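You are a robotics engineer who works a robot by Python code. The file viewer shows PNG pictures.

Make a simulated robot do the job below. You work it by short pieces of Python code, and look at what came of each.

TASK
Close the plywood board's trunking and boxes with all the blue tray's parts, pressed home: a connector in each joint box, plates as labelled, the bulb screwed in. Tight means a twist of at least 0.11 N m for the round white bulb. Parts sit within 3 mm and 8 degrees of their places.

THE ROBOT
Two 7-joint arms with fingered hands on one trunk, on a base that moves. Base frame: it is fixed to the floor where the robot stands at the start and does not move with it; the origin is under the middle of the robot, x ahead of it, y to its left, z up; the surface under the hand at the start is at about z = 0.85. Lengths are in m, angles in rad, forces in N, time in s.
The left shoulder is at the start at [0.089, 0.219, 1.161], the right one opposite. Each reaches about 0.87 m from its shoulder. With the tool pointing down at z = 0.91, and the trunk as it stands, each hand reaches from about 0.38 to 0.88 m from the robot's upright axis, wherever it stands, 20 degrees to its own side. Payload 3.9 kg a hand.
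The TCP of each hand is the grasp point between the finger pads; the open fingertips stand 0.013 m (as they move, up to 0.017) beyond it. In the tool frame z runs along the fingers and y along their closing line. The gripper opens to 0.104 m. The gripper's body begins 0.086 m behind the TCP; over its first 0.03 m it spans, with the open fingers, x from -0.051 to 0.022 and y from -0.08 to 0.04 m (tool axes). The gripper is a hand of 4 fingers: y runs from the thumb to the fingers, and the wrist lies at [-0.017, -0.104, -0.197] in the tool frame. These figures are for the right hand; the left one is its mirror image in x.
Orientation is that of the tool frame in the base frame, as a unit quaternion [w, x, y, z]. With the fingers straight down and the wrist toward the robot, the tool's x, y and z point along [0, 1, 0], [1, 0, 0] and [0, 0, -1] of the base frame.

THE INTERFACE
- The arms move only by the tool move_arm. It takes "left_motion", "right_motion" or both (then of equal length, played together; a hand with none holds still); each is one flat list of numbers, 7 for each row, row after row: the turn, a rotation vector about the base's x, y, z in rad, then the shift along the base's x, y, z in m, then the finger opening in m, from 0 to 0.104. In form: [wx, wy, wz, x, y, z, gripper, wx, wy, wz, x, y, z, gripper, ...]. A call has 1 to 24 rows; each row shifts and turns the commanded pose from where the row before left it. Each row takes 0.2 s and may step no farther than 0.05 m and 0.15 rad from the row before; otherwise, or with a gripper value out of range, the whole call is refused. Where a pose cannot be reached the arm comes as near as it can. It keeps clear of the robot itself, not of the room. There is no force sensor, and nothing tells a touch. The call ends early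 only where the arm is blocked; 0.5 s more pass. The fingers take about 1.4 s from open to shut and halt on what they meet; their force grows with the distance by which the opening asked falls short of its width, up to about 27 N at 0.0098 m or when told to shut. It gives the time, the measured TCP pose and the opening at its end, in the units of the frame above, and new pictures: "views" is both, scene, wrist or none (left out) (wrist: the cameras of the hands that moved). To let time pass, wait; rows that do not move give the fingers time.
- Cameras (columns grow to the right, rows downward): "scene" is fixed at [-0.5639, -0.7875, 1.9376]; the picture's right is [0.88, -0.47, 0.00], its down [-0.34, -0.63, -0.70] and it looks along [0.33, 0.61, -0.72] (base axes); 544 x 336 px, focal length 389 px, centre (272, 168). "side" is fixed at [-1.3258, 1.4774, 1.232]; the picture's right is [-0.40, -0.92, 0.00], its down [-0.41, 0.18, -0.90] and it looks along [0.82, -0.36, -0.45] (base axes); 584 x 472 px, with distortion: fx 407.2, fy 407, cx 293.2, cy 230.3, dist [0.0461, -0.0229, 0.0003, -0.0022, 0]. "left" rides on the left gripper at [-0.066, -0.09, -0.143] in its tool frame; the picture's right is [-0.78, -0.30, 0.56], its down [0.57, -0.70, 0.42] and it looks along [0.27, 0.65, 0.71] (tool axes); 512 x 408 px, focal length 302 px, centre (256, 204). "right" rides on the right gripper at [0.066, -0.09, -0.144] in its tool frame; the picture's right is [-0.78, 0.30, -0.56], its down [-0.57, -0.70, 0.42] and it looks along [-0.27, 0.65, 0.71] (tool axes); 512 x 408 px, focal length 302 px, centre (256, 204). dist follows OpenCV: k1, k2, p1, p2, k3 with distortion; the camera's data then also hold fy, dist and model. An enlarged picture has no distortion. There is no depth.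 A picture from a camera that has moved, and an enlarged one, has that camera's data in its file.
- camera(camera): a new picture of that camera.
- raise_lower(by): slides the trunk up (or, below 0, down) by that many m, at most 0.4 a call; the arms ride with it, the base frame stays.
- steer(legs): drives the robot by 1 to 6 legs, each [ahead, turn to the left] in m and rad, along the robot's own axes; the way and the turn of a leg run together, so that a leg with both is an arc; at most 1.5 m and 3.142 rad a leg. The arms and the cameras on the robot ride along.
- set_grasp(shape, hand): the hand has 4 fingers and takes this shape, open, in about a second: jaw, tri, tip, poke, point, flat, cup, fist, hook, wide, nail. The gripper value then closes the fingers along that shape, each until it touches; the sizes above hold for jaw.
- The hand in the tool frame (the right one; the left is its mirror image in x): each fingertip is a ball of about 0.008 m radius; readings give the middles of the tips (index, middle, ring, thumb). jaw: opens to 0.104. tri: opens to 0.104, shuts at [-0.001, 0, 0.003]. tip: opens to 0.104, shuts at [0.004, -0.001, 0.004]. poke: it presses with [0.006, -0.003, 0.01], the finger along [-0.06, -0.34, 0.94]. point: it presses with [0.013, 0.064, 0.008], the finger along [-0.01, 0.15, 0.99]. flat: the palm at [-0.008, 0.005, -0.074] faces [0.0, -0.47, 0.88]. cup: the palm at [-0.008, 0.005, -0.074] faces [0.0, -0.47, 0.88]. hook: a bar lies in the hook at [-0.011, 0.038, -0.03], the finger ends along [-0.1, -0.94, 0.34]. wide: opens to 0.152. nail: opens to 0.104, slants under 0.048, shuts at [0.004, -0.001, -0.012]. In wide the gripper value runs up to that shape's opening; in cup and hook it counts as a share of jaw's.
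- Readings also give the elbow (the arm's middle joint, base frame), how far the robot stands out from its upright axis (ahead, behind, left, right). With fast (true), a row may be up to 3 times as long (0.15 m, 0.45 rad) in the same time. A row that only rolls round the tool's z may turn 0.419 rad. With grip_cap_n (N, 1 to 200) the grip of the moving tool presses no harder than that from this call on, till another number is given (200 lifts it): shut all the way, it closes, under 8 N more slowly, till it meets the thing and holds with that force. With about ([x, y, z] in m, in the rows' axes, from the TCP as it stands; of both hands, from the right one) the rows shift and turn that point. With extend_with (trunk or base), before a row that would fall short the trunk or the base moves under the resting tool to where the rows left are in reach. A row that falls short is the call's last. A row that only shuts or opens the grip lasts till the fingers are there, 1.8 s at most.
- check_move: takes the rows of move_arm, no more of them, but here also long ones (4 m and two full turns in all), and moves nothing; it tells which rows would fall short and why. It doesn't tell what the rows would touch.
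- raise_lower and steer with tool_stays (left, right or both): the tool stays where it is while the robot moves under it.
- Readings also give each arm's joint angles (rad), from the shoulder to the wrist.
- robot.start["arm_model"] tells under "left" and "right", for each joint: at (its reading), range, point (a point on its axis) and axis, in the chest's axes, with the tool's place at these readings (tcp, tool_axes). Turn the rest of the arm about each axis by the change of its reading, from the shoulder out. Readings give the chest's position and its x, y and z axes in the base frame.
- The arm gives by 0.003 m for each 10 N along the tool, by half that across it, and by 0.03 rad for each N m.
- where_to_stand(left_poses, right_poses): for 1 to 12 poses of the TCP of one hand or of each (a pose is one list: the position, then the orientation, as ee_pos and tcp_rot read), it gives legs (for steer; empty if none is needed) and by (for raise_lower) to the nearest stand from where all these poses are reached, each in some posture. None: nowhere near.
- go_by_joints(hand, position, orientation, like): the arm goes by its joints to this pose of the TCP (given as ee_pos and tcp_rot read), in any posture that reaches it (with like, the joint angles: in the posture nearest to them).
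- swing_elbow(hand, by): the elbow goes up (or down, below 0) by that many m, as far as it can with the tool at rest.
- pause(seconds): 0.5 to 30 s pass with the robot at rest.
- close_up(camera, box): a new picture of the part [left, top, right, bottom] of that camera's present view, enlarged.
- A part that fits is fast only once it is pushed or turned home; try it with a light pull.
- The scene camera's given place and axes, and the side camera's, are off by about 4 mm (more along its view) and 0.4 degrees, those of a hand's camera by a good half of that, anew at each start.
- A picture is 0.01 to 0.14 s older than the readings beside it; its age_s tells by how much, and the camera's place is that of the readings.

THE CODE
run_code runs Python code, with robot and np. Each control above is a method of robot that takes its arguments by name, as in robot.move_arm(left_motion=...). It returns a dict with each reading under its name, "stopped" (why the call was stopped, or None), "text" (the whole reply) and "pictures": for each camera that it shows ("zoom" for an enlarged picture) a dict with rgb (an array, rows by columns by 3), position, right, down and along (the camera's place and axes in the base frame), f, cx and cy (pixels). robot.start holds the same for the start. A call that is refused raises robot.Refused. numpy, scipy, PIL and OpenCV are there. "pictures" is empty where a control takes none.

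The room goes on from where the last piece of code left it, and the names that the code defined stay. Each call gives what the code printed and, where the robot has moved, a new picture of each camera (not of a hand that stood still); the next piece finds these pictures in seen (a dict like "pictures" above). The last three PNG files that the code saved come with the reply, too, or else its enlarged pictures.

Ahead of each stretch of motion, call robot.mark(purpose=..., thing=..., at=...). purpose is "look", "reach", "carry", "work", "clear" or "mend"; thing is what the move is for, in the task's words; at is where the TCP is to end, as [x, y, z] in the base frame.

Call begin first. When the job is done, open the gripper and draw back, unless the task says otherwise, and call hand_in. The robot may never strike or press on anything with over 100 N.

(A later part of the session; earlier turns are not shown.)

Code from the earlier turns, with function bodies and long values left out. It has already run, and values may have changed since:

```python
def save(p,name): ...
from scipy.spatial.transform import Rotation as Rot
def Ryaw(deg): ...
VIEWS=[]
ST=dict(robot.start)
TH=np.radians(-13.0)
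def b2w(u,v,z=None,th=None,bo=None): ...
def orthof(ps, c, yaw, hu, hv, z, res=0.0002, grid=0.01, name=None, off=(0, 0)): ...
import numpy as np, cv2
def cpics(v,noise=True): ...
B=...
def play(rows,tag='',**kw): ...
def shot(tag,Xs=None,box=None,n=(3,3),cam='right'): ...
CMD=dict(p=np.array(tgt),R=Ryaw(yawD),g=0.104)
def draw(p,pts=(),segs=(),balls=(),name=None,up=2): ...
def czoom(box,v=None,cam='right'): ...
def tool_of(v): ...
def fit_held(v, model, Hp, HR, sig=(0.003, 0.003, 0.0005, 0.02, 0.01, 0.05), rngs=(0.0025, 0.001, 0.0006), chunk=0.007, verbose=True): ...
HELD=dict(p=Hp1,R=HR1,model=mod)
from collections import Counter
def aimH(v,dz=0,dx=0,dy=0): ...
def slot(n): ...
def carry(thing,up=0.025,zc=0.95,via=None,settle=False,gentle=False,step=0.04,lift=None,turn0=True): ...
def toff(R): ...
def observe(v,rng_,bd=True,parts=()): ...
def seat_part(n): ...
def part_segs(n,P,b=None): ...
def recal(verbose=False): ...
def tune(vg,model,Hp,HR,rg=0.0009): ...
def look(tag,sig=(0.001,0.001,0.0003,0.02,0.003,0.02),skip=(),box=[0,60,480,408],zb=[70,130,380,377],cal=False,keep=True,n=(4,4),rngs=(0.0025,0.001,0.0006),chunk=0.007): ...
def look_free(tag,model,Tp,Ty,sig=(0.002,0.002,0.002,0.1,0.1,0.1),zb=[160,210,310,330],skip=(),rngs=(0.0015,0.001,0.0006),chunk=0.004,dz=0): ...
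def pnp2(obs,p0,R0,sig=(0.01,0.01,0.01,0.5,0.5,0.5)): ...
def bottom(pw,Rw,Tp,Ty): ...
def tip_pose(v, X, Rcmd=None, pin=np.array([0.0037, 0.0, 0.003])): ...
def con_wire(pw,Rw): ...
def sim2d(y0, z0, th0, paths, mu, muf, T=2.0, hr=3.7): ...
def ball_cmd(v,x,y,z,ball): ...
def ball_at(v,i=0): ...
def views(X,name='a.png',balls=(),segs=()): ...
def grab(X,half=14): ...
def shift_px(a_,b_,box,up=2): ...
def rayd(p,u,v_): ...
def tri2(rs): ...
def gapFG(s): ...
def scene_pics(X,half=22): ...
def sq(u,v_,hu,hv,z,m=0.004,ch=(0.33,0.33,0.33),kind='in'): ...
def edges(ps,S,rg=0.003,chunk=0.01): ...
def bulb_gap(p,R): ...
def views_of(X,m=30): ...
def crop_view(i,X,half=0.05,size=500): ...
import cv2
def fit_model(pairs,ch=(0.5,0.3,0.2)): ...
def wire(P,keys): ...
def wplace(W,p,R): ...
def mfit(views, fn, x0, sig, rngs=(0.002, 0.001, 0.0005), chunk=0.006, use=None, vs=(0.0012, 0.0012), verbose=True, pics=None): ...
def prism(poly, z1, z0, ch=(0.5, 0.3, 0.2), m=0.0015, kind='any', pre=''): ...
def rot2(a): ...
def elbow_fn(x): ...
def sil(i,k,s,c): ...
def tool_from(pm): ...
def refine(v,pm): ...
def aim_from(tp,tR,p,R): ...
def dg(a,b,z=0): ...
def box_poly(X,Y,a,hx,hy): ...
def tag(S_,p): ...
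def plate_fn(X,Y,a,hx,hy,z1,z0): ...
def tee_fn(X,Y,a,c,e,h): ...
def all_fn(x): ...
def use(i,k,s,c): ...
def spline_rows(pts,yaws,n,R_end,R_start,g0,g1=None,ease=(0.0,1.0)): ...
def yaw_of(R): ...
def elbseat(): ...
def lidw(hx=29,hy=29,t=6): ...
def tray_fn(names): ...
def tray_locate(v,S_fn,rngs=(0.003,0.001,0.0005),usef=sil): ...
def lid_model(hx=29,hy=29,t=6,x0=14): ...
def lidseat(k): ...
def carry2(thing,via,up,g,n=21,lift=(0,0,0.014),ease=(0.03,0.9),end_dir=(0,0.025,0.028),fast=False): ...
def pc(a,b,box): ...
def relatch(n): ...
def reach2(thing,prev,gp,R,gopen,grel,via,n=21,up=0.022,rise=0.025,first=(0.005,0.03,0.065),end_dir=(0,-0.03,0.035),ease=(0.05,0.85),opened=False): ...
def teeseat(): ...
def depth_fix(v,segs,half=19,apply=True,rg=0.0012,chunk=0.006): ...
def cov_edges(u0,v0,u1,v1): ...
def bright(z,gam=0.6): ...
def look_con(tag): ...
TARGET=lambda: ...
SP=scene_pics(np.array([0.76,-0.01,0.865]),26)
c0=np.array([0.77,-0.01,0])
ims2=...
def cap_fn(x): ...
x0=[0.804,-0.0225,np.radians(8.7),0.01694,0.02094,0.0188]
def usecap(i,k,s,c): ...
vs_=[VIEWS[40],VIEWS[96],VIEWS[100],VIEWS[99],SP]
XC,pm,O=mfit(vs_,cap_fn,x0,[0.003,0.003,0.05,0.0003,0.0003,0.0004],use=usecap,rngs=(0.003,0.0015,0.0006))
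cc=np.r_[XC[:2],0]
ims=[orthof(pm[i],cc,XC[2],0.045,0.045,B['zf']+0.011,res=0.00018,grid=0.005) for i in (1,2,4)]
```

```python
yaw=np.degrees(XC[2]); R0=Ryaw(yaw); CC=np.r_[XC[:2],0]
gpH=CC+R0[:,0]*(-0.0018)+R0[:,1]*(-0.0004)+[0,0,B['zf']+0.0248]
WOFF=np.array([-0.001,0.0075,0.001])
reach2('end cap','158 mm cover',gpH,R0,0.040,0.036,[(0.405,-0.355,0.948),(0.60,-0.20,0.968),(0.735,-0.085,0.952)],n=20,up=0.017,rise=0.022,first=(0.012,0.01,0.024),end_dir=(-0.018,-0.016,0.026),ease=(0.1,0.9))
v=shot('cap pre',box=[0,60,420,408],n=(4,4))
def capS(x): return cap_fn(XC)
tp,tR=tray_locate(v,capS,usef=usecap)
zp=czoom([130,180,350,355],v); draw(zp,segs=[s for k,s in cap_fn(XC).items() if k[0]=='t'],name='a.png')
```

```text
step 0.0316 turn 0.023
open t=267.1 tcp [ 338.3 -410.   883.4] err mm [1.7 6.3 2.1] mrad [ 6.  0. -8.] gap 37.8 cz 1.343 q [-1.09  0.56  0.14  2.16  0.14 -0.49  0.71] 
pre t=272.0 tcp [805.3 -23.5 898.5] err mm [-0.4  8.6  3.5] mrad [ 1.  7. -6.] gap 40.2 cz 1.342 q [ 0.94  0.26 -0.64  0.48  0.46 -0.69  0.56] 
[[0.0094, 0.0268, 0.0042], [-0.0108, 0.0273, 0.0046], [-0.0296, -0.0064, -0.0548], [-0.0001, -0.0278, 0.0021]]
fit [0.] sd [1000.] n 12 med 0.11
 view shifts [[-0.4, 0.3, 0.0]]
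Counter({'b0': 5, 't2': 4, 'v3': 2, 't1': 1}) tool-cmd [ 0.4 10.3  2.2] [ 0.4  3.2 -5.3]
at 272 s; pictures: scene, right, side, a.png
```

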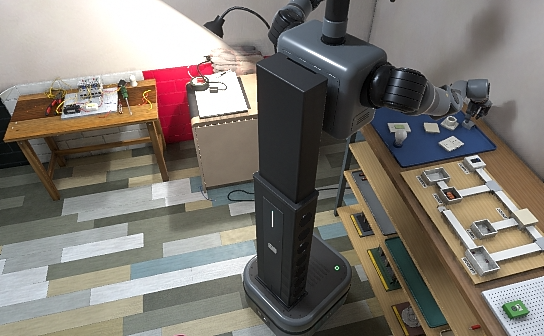

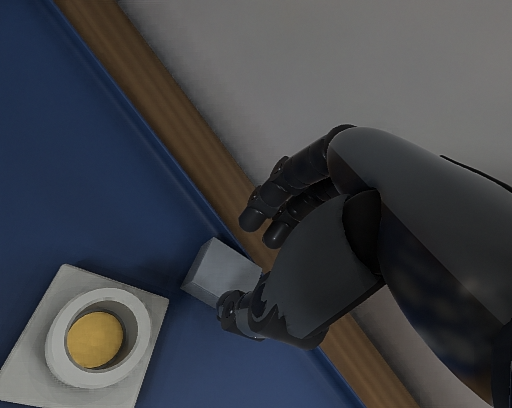

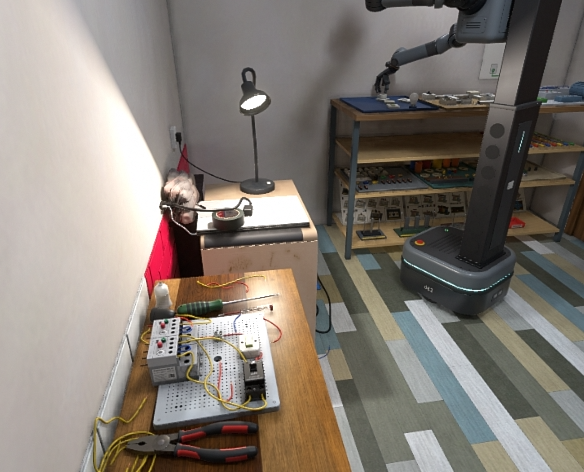

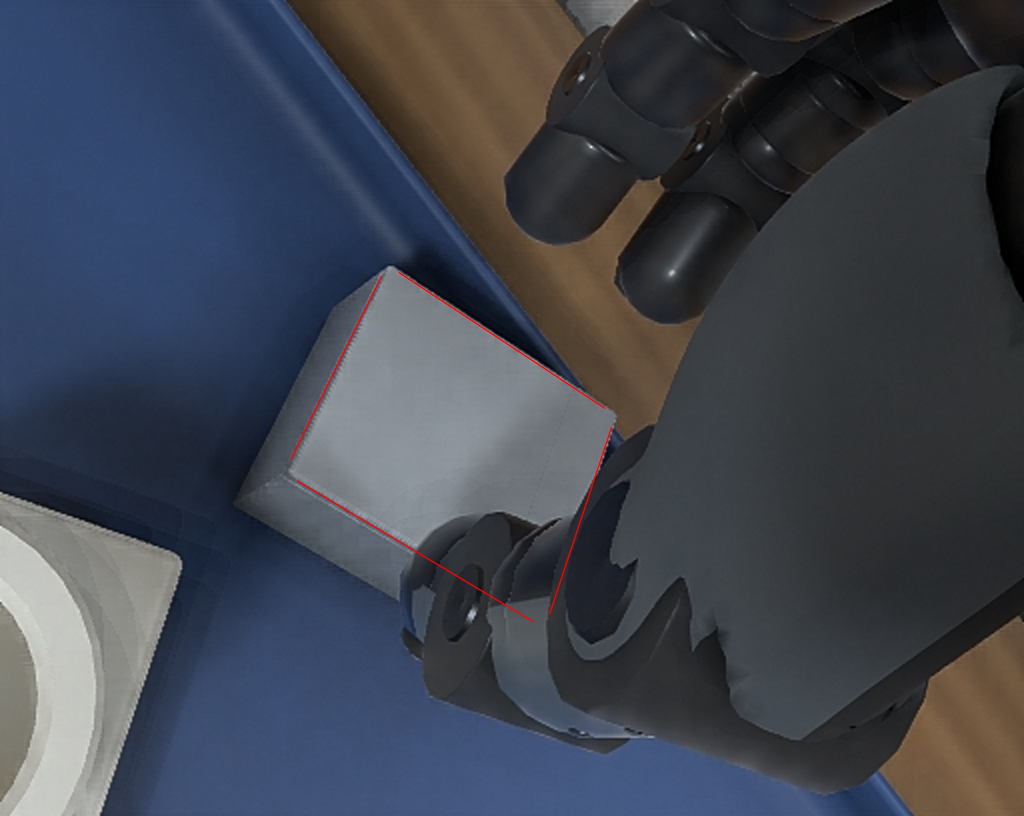

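```python
vcap_pre=v
p,R=aim_from(tp,tR,gpH,R0); p=p+[0,0.0012,0]; ey=R0[:,1]; g=0.040
rows=[(p+[0,0,0.010],R,g),(p+[0,0,0.002],R,g),(p-ey*0.001,R,g),(p-ey*0.006,R,g),(p-ey*0.012,R,g),(p-ey*0.0175,R,g)]
play(rows,'drag')
v=shot('cap drag',box=[0,60,420,408],n=(4,4))
x1=XC.copy(); x1[:2]-=ey[:2]*0.0155
def capP(x): return cap_fn(np.r_[x,XC[3:]])
xc,pm,O=mfit([v],capP,x1[:3],[0.003,0.003,0.08],use=usecap,rngs=(0.004,0.002,0.0007),vs=(0.0005,0.0005))
print(Counter(o[1] for o in O),'moved',np.round(R0.T@np.r_[xc[:2]-XC[:2],0]*1e3,1),'yaw',np.degrees(xc[2]))
zp=czoom([130,180,350,355],v); draw(zp,segs=[s for k,s in capP(xc).items() if k[0]=='t'],name='a.png')
```

```text
drag t=273.5 tcp [786.6 -30.3 878.9] err mm [-0.4  6.   2.1] mrad [ -2.  10. -14.] gap 40.3 cz 1.342 q [ 0.81  0.3  -0.61  0.66  0.36 -0.73  0.61] 
fit [790.01 -27.03 127.07] sd [0.54 0.52 6.13] n 13 med 0.26
 view shifts [[-0.0, 0.1, -0.0]]
Counter({'t2': 5, 'b0': 3, 't1': 3, 'v3': 2}) moved [ -2.  -15.3   0. ] yaw 7.280743393624043
at 274 s; pictures: scene, right, side, a.png
```

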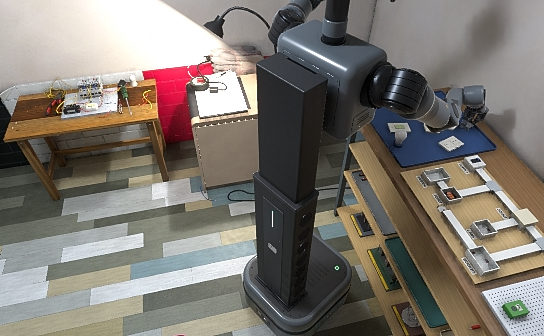

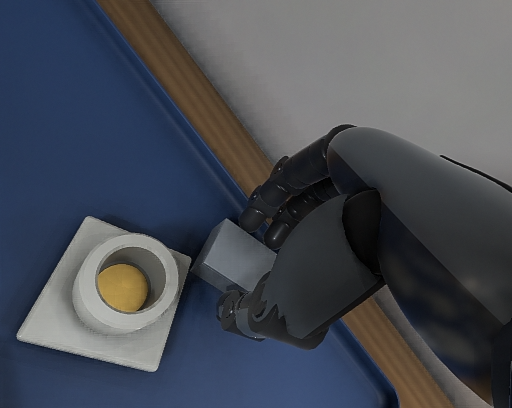

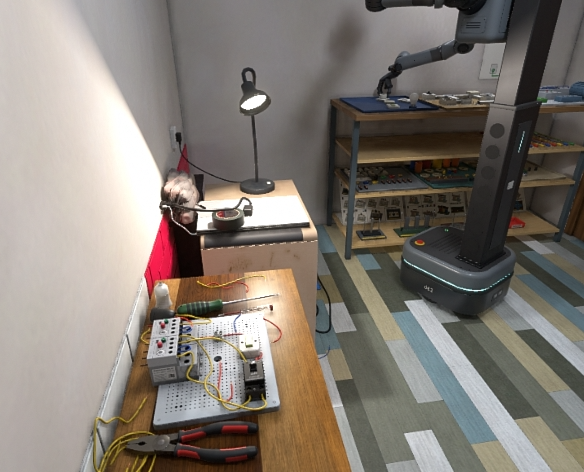

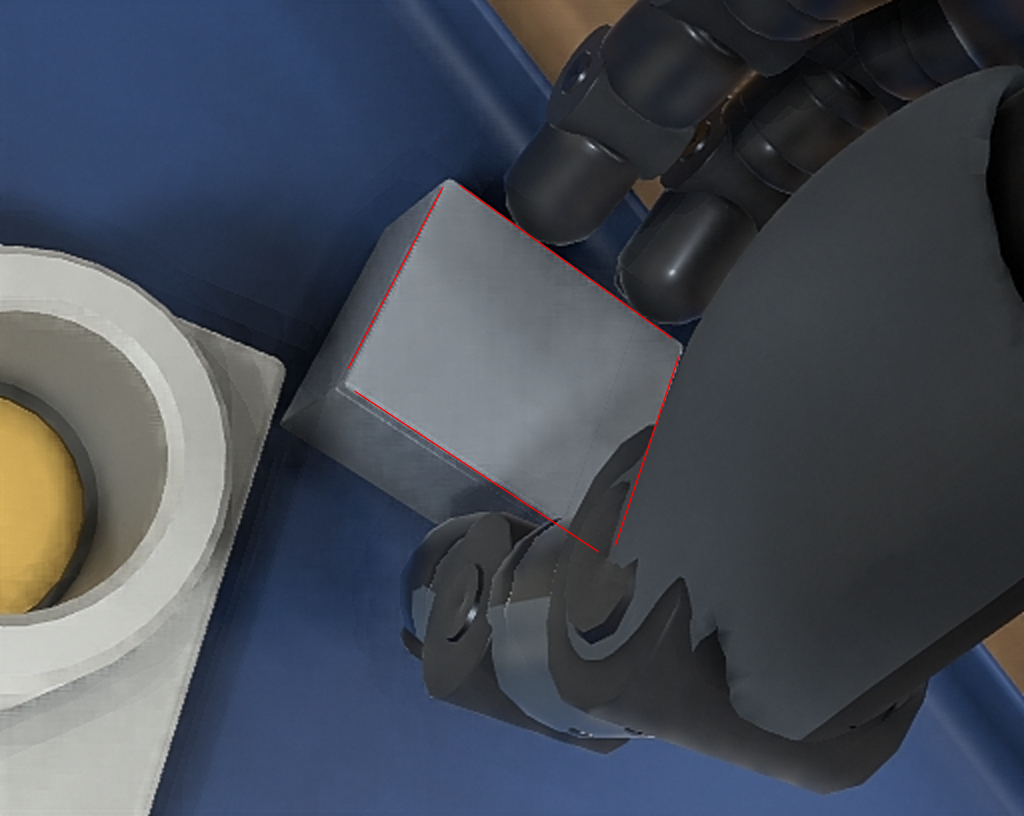

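```python
vcap_drag=v; tp,tR=refine(v,pm[0]); CC2=np.r_[xc[:2],0]; R1=Ryaw(np.degrees(xc[2]))
print('cap in tool',np.round(tR.T@(CC2+[0,0,B['zf']+0.0188]-tp)*1e3,1),'tool in old frame (v,u)',np.round(R0.T@(tp-CC)*1e3,1))
rel=R1.T@(tp-CC2)
gp=CC2+R1[:,0]*(-0.0018)+R1[:,1]*(rel[1]-0.0003)+[0,0,B['zf']+0.0172]
p,R=aim_from(tp,tR,gp,R1); print(np.round((p-CMD['p'])*1e3,1))
play([(p+[0,0,0.0035],R,0.040),(p,R,0.040),(p,R,0.024)],'grip'); print(ST['right_fingertips'])
v=shot('cap grip',box=[0,60,420,408],n=(4,4))
x1=xc.copy(); x1[:2]-=R1[:2,1]*0.002
xc2,pm,O=mfit([v],capP,x1,[0.003,0.003,0.08],use=usecap,rngs=(0.004,0.002,0.0007),vs=(0.0005,0.0005))
print(Counter(o[1] for o in O)); tp,tR=refine(v,pm[0])
Hp=tR.T@(np.r_[xc2[:2],B['zf']+0.0188]-tp); HR=tR.T@Ryaw(np.degrees(xc2[2])); print(Hp*1e3,np.degrees(Rot.from_matrix(HR).as_rotvec()))
zp=czoom([150,180,320,320],v); draw(zp,segs=[s for k,s in capP(xc2).items() if k[0]=='t' or k in('b0','b3','v0','v3')],name='a.png')
```

```text
cap in tool [2.5 3.3 6.4] tool in old frame (v,u) [  -4.5  -18.5 -879.4]
[-0.4  0.7 -8. ]
grip t=275.6 tcp [786.8 -28.6 871.4] err mm [0.2 7.  2.6] mrad [ 3.  5. -9.] gap 27.7 cz 1.342 q [ 0.82  0.28 -0.62  0.61  0.34 -0.69  0.65] 
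[[0.0093, 0.0219, 0.0043], [-0.0103, 0.0221, 0.0041], [-0.0298, -0.0076, -0.0607], [-0.0005, -0.0225, 0.0021]]
fit [785.66 -25.98 113.6 ] sd [0.53 0.51 4.39] n 17 med 0.17
 view shifts [[0.1, -0.0, 0.1]]
Counter({'t2': 5, 'b3': 5, 'b0': 4, 'v3': 2, 'v1': 1})
[ 0.98179676 -0.53950328 -3.22540967] [ 0.30954526 -0.17855113  1.11569362]
at 276 s; pictures: scene, right, side, a.png
```

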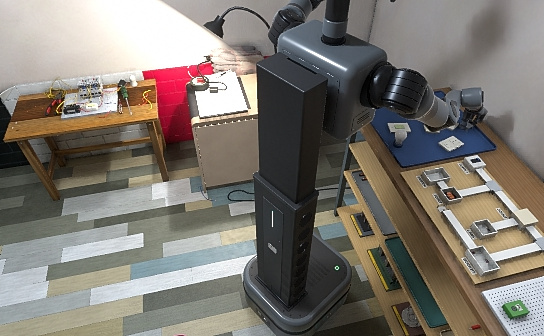

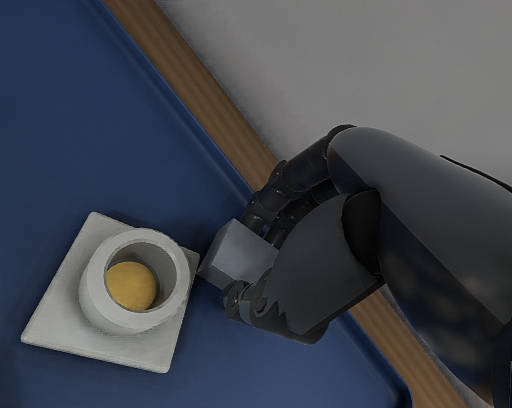

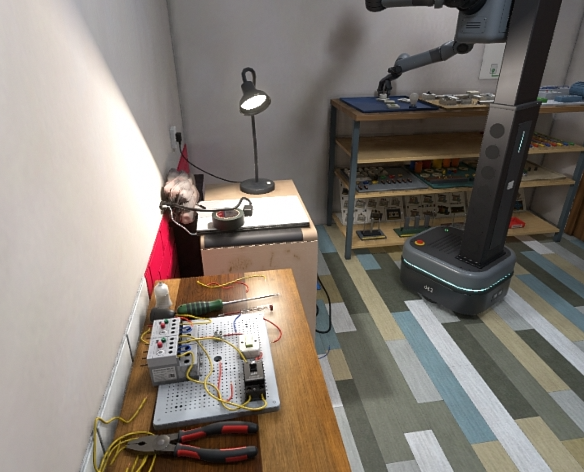

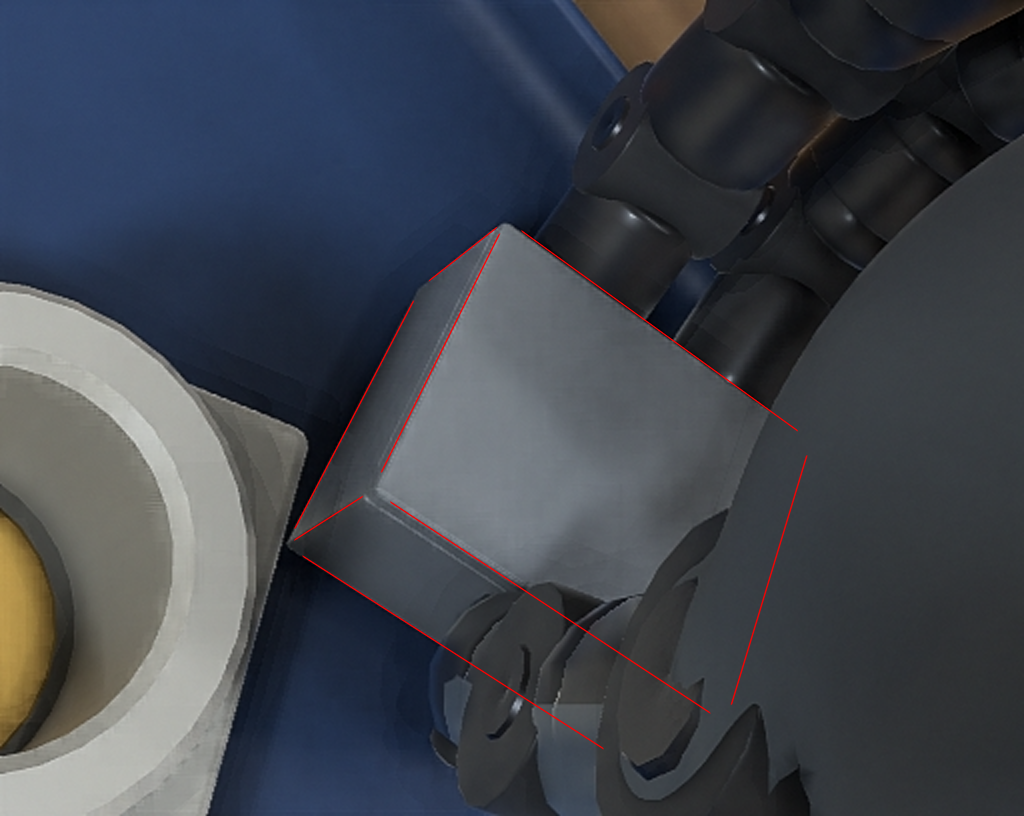

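```python
vcap_grip=v
def lamp_fn(x): return plate_fn(x[0],x[1],x[2],x[3],x[3],x[4],x[5])
SPL=scene_pics(np.array([0.735,0.015,0.87]),16)
def uselamp(i,k,s,c): return sil(i,k,s,c)
XL,pm,O=mfit([vcap_pre,vcap_drag,vcap_grip,VIEWS[40],SPL],lamp_fn,[0.7345,0.0155,np.radians(18.3),0.0289,0.01266,0.0069],[0.003,0.003,0.05,0.0004,0.0003,0.0003],use=uselamp,rngs=(0.003,0.0012,0.0006))
print(Counter((o[0],o[1]) for o in O),np.degrees(XL[2]))
tp,tR=refine(v,pm[2]); print('tool',tp,tool_of(v)[0],CMD['p'])
xc2,pm2,O=mfit([pm[2]],capP,xc2,[0.003,0.003,0.08],use=usecap,rngs=(0.002,0.0007),vs=(0.00001,0.00001))
Hp=tR.T@(np.r_[xc2[:2],B['zf']+0.0188]-tp); HR=tR.T@Ryaw(np.degrees(xc2[2])); print(Hp*1e3,np.degrees(Rot.from_matrix(HR).as_rotvec()))
def circ(c,r,z,n=36): 
    a=np.linspace(0,2*np.pi,n+1); P_=np.c_[c[0]+r*np.cos(a),c[1]+r*np.sin(a),np.full(n+1,z)]; return list(zip(P_[:-1],P_[1:]))
ims=[]
for i in (1,2):
    zp=czoom([0,200,220,380],None); 
    break
ims=[orthof(pm[i],np.r_[XL[:2],0],XL[2],0.04,0.04,B['zf']+z,res=0.0002,grid=0.005) for z in (0.0127,0.036) for i in (0,2,3,4)]
save(np.concatenate([np.concatenate(ims[:4],1),np.concatenate(ims[4:],1)],0),'a.png')
```

```text
fit [734.25  16.07 326.51  28.8   12.66   6.9 ] sd [0.6  0.59 1.17 0.11 0.3  0.3 ] n 100 med 0.06
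 view shifts [[-0.7, -0.1, 0.1], [-0.3, 0.8, -0.7], [0.2, -1.2, 0.2], [0.8, 0.4, 0.4], [0.0, -0.1, 0.0]]
Counter({(0, 't2'): 9, (1, 't1'): 9, (1, 't3'): 9, (2, 't3'): 9, (3, 't2'): 9, (0, 't1'): 8, (2, 't1'): 8, (4, 'b1'): 8, (0, 't3'): 7, (1, 't2'): 7, (3, 't0'): 7, (2, 't2'): 6, (3, 't3'): 3, (4, 'b0'): 1}) 18.7077062161783
tool [ 0.78645424 -0.0280858   0.86987717] [ 0.78627138 -0.02683397  0.86968616] [ 0.78656691 -0.03560527  0.86883381]
fit [786.04 -28.81 116.33] sd [0.07 0.09 6.03] n 12 med 0.39
 view shifts [[-0.0, 0.0, 0.0]]
[-0.65420975 -0.48940202 -3.16401965] [ 0.30762023 -0.16900178  0.95173711]
at 276 s; pictures: a.png
```

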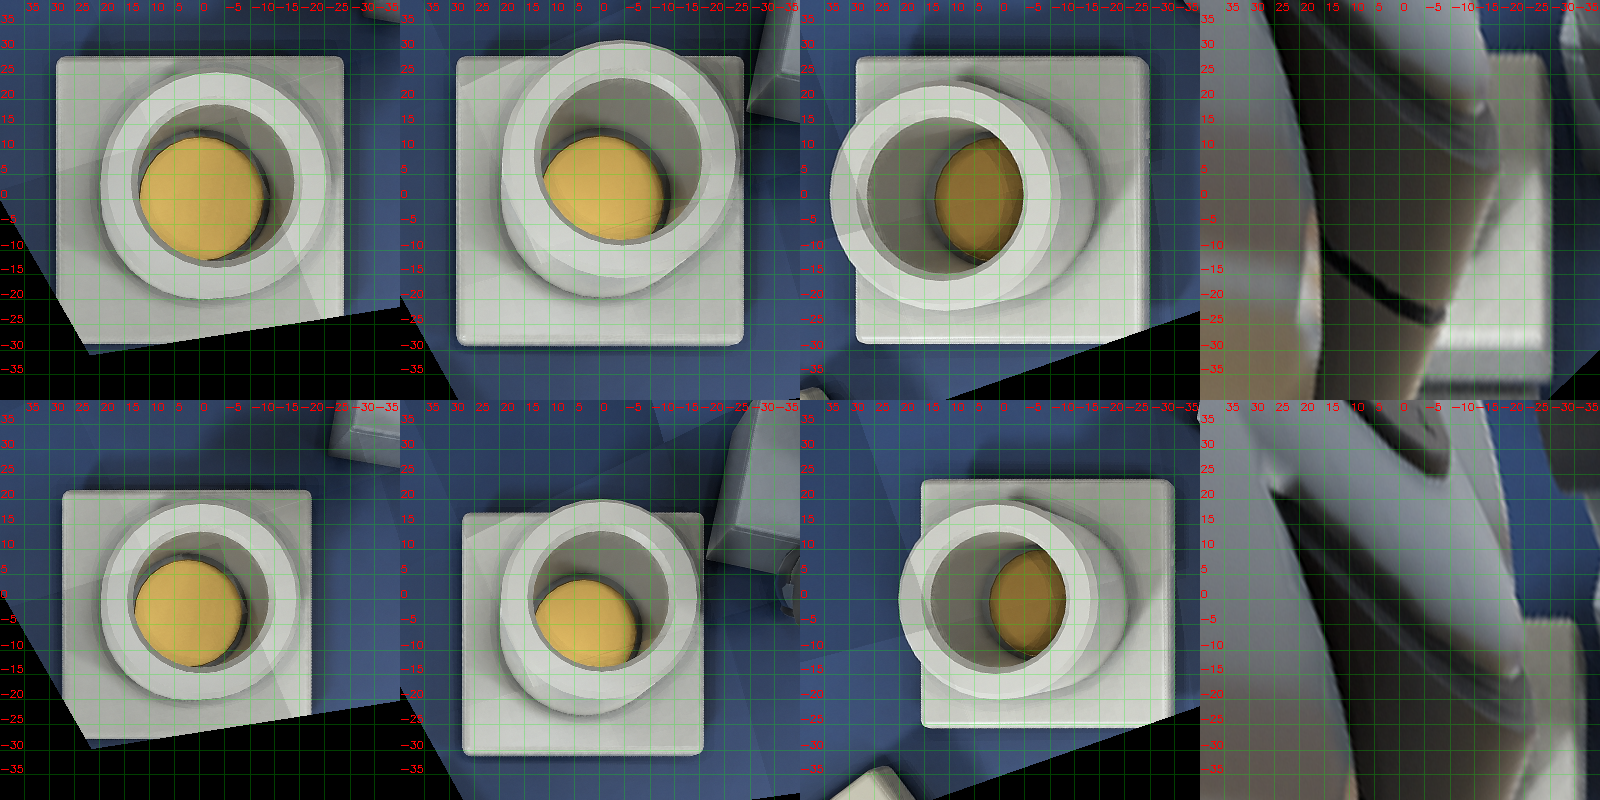

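```python
Hp=np.array([0.98,-0.54,-3.2])*1e-3; HR=Rot.from_rotvec(np.radians([0.31,-0.18,1.1])).as_matrix()
hx,hy,hh=20.94,16.94,18.8
capM=fit_model([((-14,hy,0),(hx,hy,0),(0,-1,0),'any',0,2),((hx,hy,hh),(hx,-hy,hh),(-1,0,0),'any',2,2),((7,-hy,hh),(hx,-hy,hh),(0,1,0),'any',0,2),((hx,hy,0),(hx,hy,hh),(-.7,-.7,0),'any',2,2),
   ((hx,hy,0),(hx,-hy,0),(-1,0,0),'in',2,2),((6,-hy,0),(hx,-hy,0),(0,1,0),'in',0,2)],ch=(0.5,0.4,0.1))
Hp,HR=fit_held(v,capM[:4],Hp,HR,sig=(0.001,0.001,0.0001,0.003,0.003,0.02),rngs=(0.001,0.0006),chunk=0.005)
capM=tune(v,capM,Hp,HR); HELD.update(p=Hp,R=HR,model=capM)
TARGET=lambda:(b2w(B['uS'],B['vE']-0.004,B['zt']+0.0048),np.degrees(TH)); print(TARGET())
WOFF=np.array([0.0,0.008,0.0015])
carry2('end cap',[(0.775,-0.045,0.925),(0.70,-0.11,0.962),(0.58,-0.205,0.966),(0.44,-0.285,0.952)],0.031,CMD['g'],n=20,ease=(0.08,0.9),end_dir=(0.022,0.010,0.022))
v=look('cap hover',chunk=0.005,sig=(0.001,0.001,0.0003,0.02,0.01,0.02),zb=[150,180,350,340])
```

```text
held: pos [ 0.94 -0.56 -3.16] rot deg [ 0.33 -0.18  1.02] n [7 6 2 3] med 0.02 sd [0.1 0.1 0.1 3.  2.8 3.3]
edge offsets [np.float64(0.04), np.float64(0.0), np.float64(0.18), np.float64(0.0), np.float64(0.19), np.float64(0.2)]
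(array([ 0.35720937, -0.32164686,  0.88233685]), np.float64(-13.326330347435821))
step 0.0284 turn 0.022
hover t=280.7 tcp [ 356.5 -323.7  910.8] err mm [-1.1  7.   2.1] mrad [ 6. -3. -6.] gap 29.5 cz 1.341 q [-1.03  0.58 -0.02  2.34 -0.08 -0.74  0.9 ] 
[[0.0093, 0.0219, 0.0043], [-0.0103, 0.0221, 0.0041], [-0.0302, -0.0048, -0.064], [-0.0005, -0.0225, 0.0021]]
located with 70 edges, view noise [ 0.4 -0.2 -0.  -1.7 -0.1 -0.3]
held: pos [ 1.16 -1.03 -3.1 ] rot deg [ 0.76 -0.41  1.41] n [6 6 2 3 6 3] med 0.01 sd [0.1 0.1 0.2 3.9 2.8 2.7]
part - seat (x along, y across, up) mm [-0.56 -2.08 31.08] turn deg [ 0.38  0.13 -0.66]  tool-cmd [-1.7  7.6  1.6] [ 5.9 -2.2 -4.8]
at 281 s; pictures: scene, right, side, a.png
```

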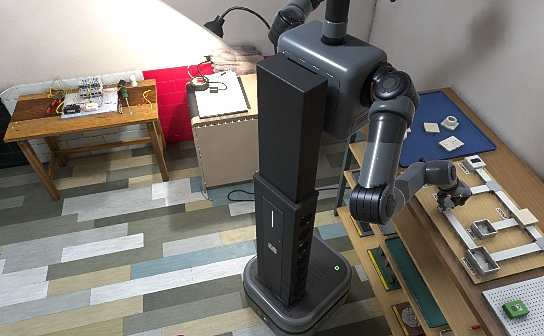

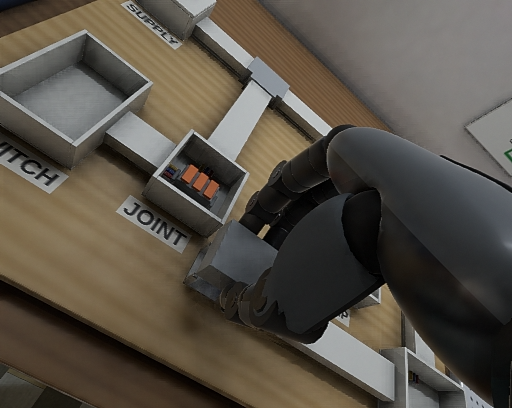

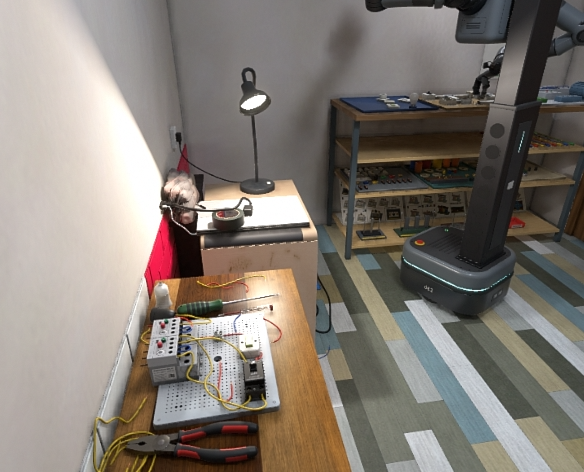

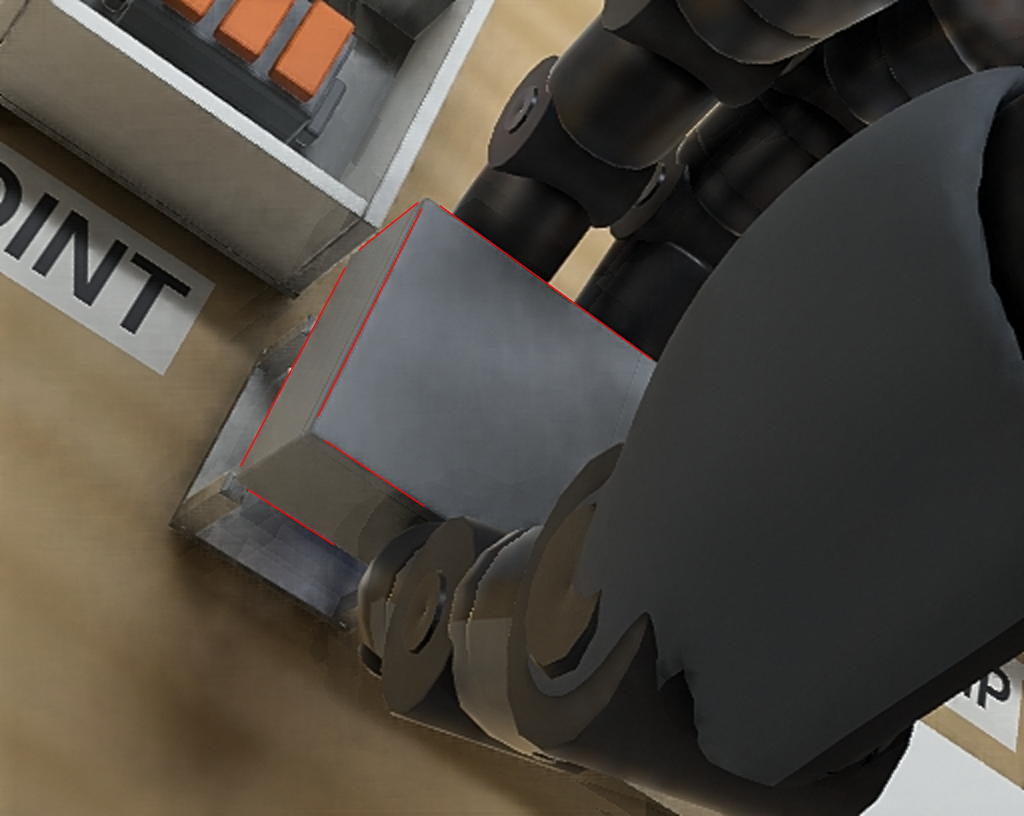

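```python
p,R=aimH(v,dx=0.0002); g=CMD['g']
play([(p+[0,0,0.027],R,g),(p+[0,0,0.022],R,g),(p+[0,0,0.019],R,g)],'low')
v=look('cap low',chunk=0.005,sig=(0.001,0.001,0.0003,0.02,0.01,0.02),zb=[150,180,350,340])
tp,tR=tool_of(v); pp=tp+tR@HELD['p']; RR=tR@HELD['R']
sp=scene_pics(pp,16)[0]; draw(sp,segs=wplace(lidw(20.94,16.94,18.8),pp,RR),name='b.png')
```

```text
low t=281.6 tcp [ 359.2 -324.1  898.5] err mm [-0.6  6.3  1.9] mrad [ 8.  5. -8.] gap 29.5 cz 1.341 q [-1.    0.57 -0.03  2.3  -0.08 -0.73  0.89] 
located with 69 edges, view noise [-0.3  0.7 -0.5 -1.2  0.5 -0.7]
held: pos [ 1.15 -0.97 -3.01] rot deg [ 0.66 -0.34  1.39] n [7 4 2 3 6 3] med 0.01 sd [0.1 0.1 0.2 3.9 2.8 2.8]
part - seat (x along, y across, up) mm [-0.    1.35 18.8 ] turn deg [ 0.33  0.13 -0.17]  tool-cmd [-0.6  7.2  1.5] [ 8.6  4.8 -8.1]
at 282 s; pictures: scene, right, side, a.png, b.png
```

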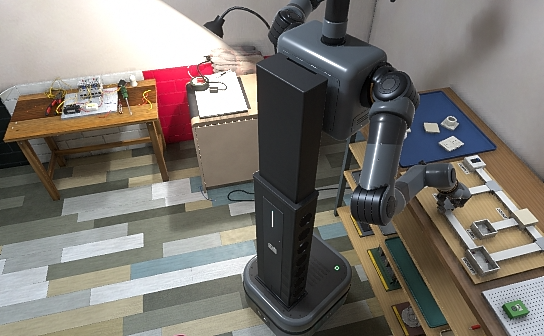

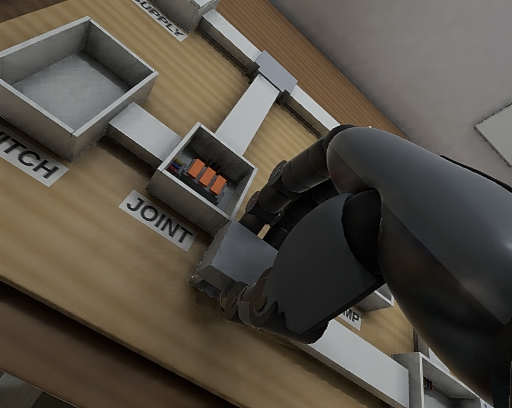

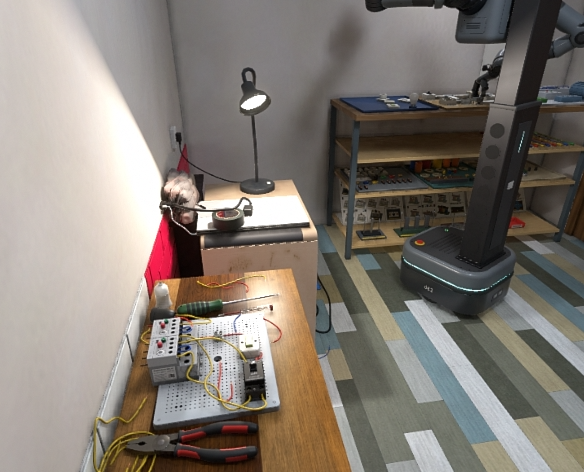

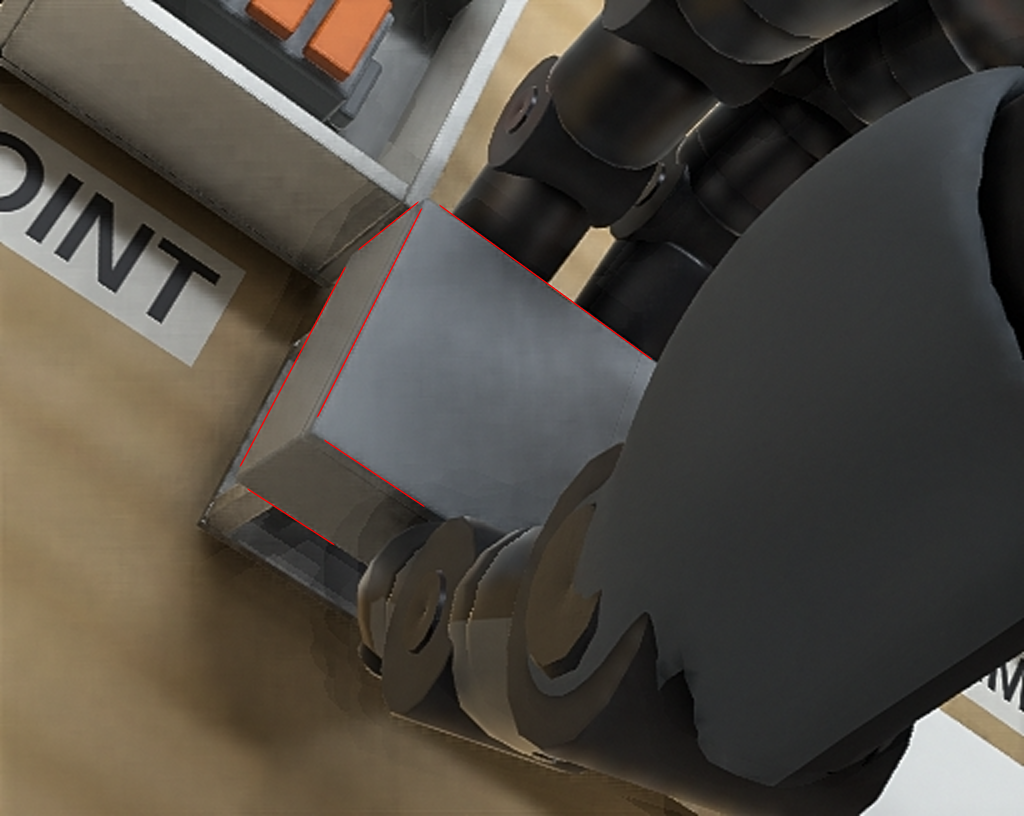

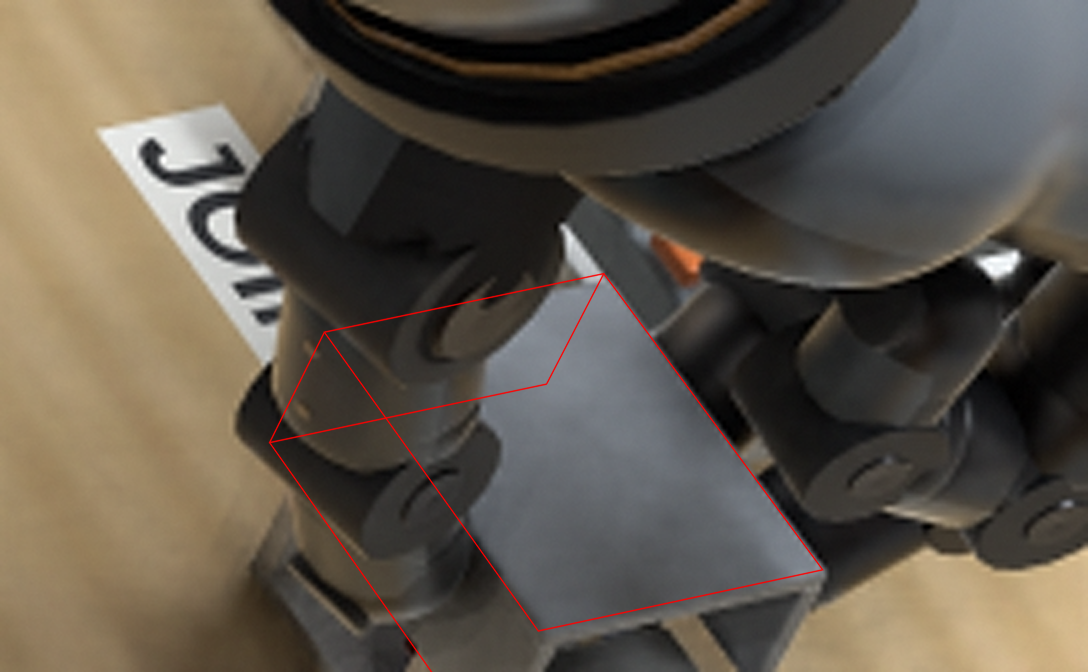

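```python
p,R=aimH(v,dx=0.0,dy=-0.0001); g=CMD['g']
play([(p+[0,0,0.0178],R,g)],'low2')
v=look('cap low2',chunk=0.005,sig=(0.001,0.001,0.0002,0.02,0.01,0.02),zb=[150,180,350,340])
```

```text
low2 t=282.2 tcp [ 358.9 -322.5  898.7] err mm [0.5 7.6 3.1] mrad [ 9. -0. -9.] gap 29.5 cz 1.341 q [-1.01  0.56 -0.04  2.3  -0.1  -0.72  0.89] 
located with 66 edges, view noise [-0.6  0.   0.4 -0.8  0.8 -1.6]
held: pos [ 1.17 -1.01 -3.04] rot deg [ 0.69 -0.31  1.39] n [7 5 2 2 6 3] med 0.02 sd [0.1 0.1 0.2 3.9 3.  2.9]
part - seat (x along, y across, up) mm [ 0.49 -0.36 18.69] turn deg [-0.24  0.02 -0.17]  tool-cmd [-0.6  7.7  2.4] [  7.5   0.3 -10.9]
at 282 s; pictures: scene, side, a.png
```

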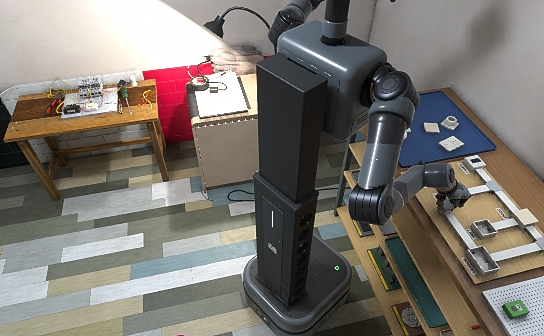

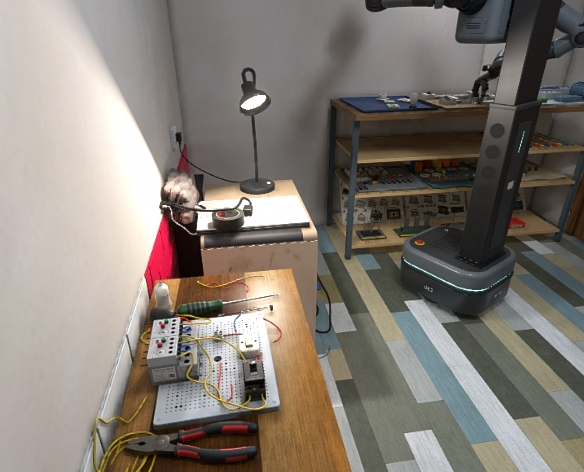

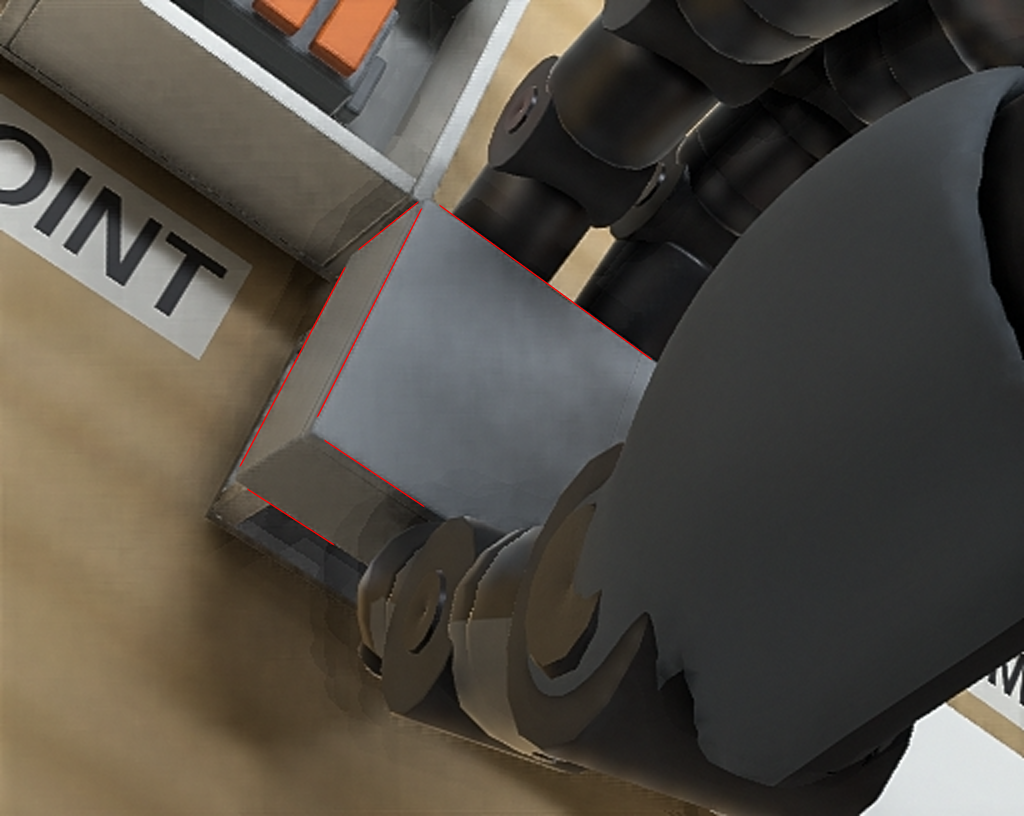

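```python
play([(p+[0,0,z],R,g) for z in (0.0162,0.0145,0.0115)],'in')
v=look('cap in',chunk=0.005,sig=(0.001,0.001,0.0005,0.03,0.03,0.02),zb=[150,180,350,340]); print(ST['right_fingertips'])
```

```text
in t=283.2 tcp [ 359.3 -323.   896. ] err mm [0.9 7.1 6.7] mrad [ 8. -1. -9.] gap 30.8 cz 1.341 q [-1.    0.55 -0.04  2.29 -0.11 -0.72  0.89] 
located with 69 edges, view noise [ 0.6  0.7 -0.2 -1.9  0.1 -0.4]
held: pos [ 1.45 -0.43 -3.43] rot deg [ 2.45 -5.02  1.06] n [7 6 2 2 5 3] med 0.02 sd [0.1 0.2 0.3 4.4 3.  2.7]
part - seat (x along, y across, up) mm [ 2.09  0.42 16.31] turn deg [ 1.46 -4.76  0.22]  tool-cmd [-0.1  8.9  5.9] [ 6.6  0.3 -9.4]
[[0.0093, 0.0219, 0.0043], [-0.0102, 0.0228, 0.0034], [-0.0302, -0.0048, -0.064], [-0.0005, -0.0225, 0.0021]]
at 283 s; pictures: scene, side, a.png
```

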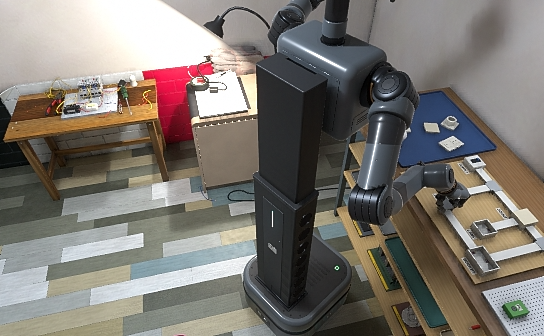

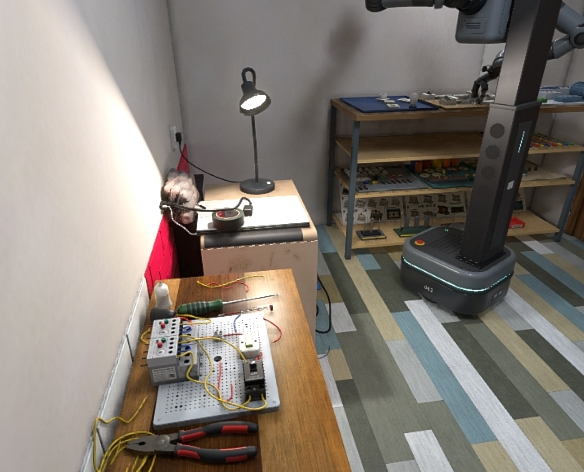

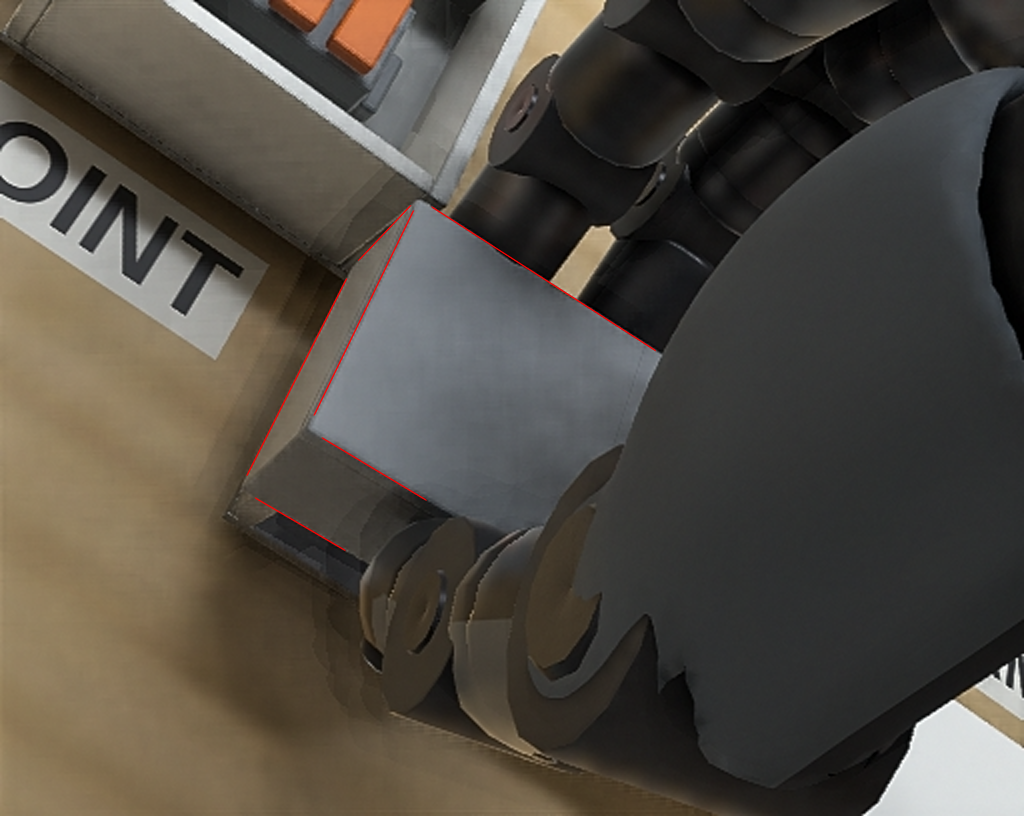

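```python
tp,tR=tool_of(v); pp=tp+tR@HELD['p']; RR=tR@HELD['R']
X=pp+RR@np.array([-0.021,0,0.016])
sp=scene_pics(X,11)[0]
Tp,Ty,_=slot('H'); 
segs=wplace(lidw(20.94,16.94,18.8),pp,RR)+wplace(wire({'a':(-20.94,16.94,0),'A':(-20.94,16.94,18.8),'b':(-20.94,-16.94,0),'B':(-20.94,-16.94,18.8),'c':(-20.94,14.54,18.8),'d':(-20.94,-14.54,18.8)},['aA','bB','Ac','Bd']),pp,RR)+wplace(lidw(78.9,13.85,10),Tp,Ryaw(Ty))
draw(sp,segs=segs,name='a.png'); save(cv2.resize(bright(sp['rgb']) if False else np.clip(sp['rgb']*1.5,0,255).astype(np.uint8),None,fx=2,fy=2,interpolation=cv2.INTER_CUBIC),'b.png')
TR=Ryaw(Ty); Tq=TARGET()[0]
for nm,c in {'open far':(-20.94,16.94,18.8),'open near':(-20.94,-16.94,18.8),'closed far':(20.94,16.94,18.8),'closed near':(20.94,-16.94,18.8)}.items():
    w=pp+RR@np.array(c)*1e-3; print(nm,np.round(np.r_[(w-Tq)@TR[:,0],(w-Tq)@TR[:,1],w[2]]*1e3,2))
```

```text
open far [-20.29  16.98 881.23]
open near [-20.39 -16.89 882.09]
closed far [ 21.44  16.77 877.75]
closed near [ 21.35 -17.09 878.62]
at 283 s; pictures: a.png, b.png
```

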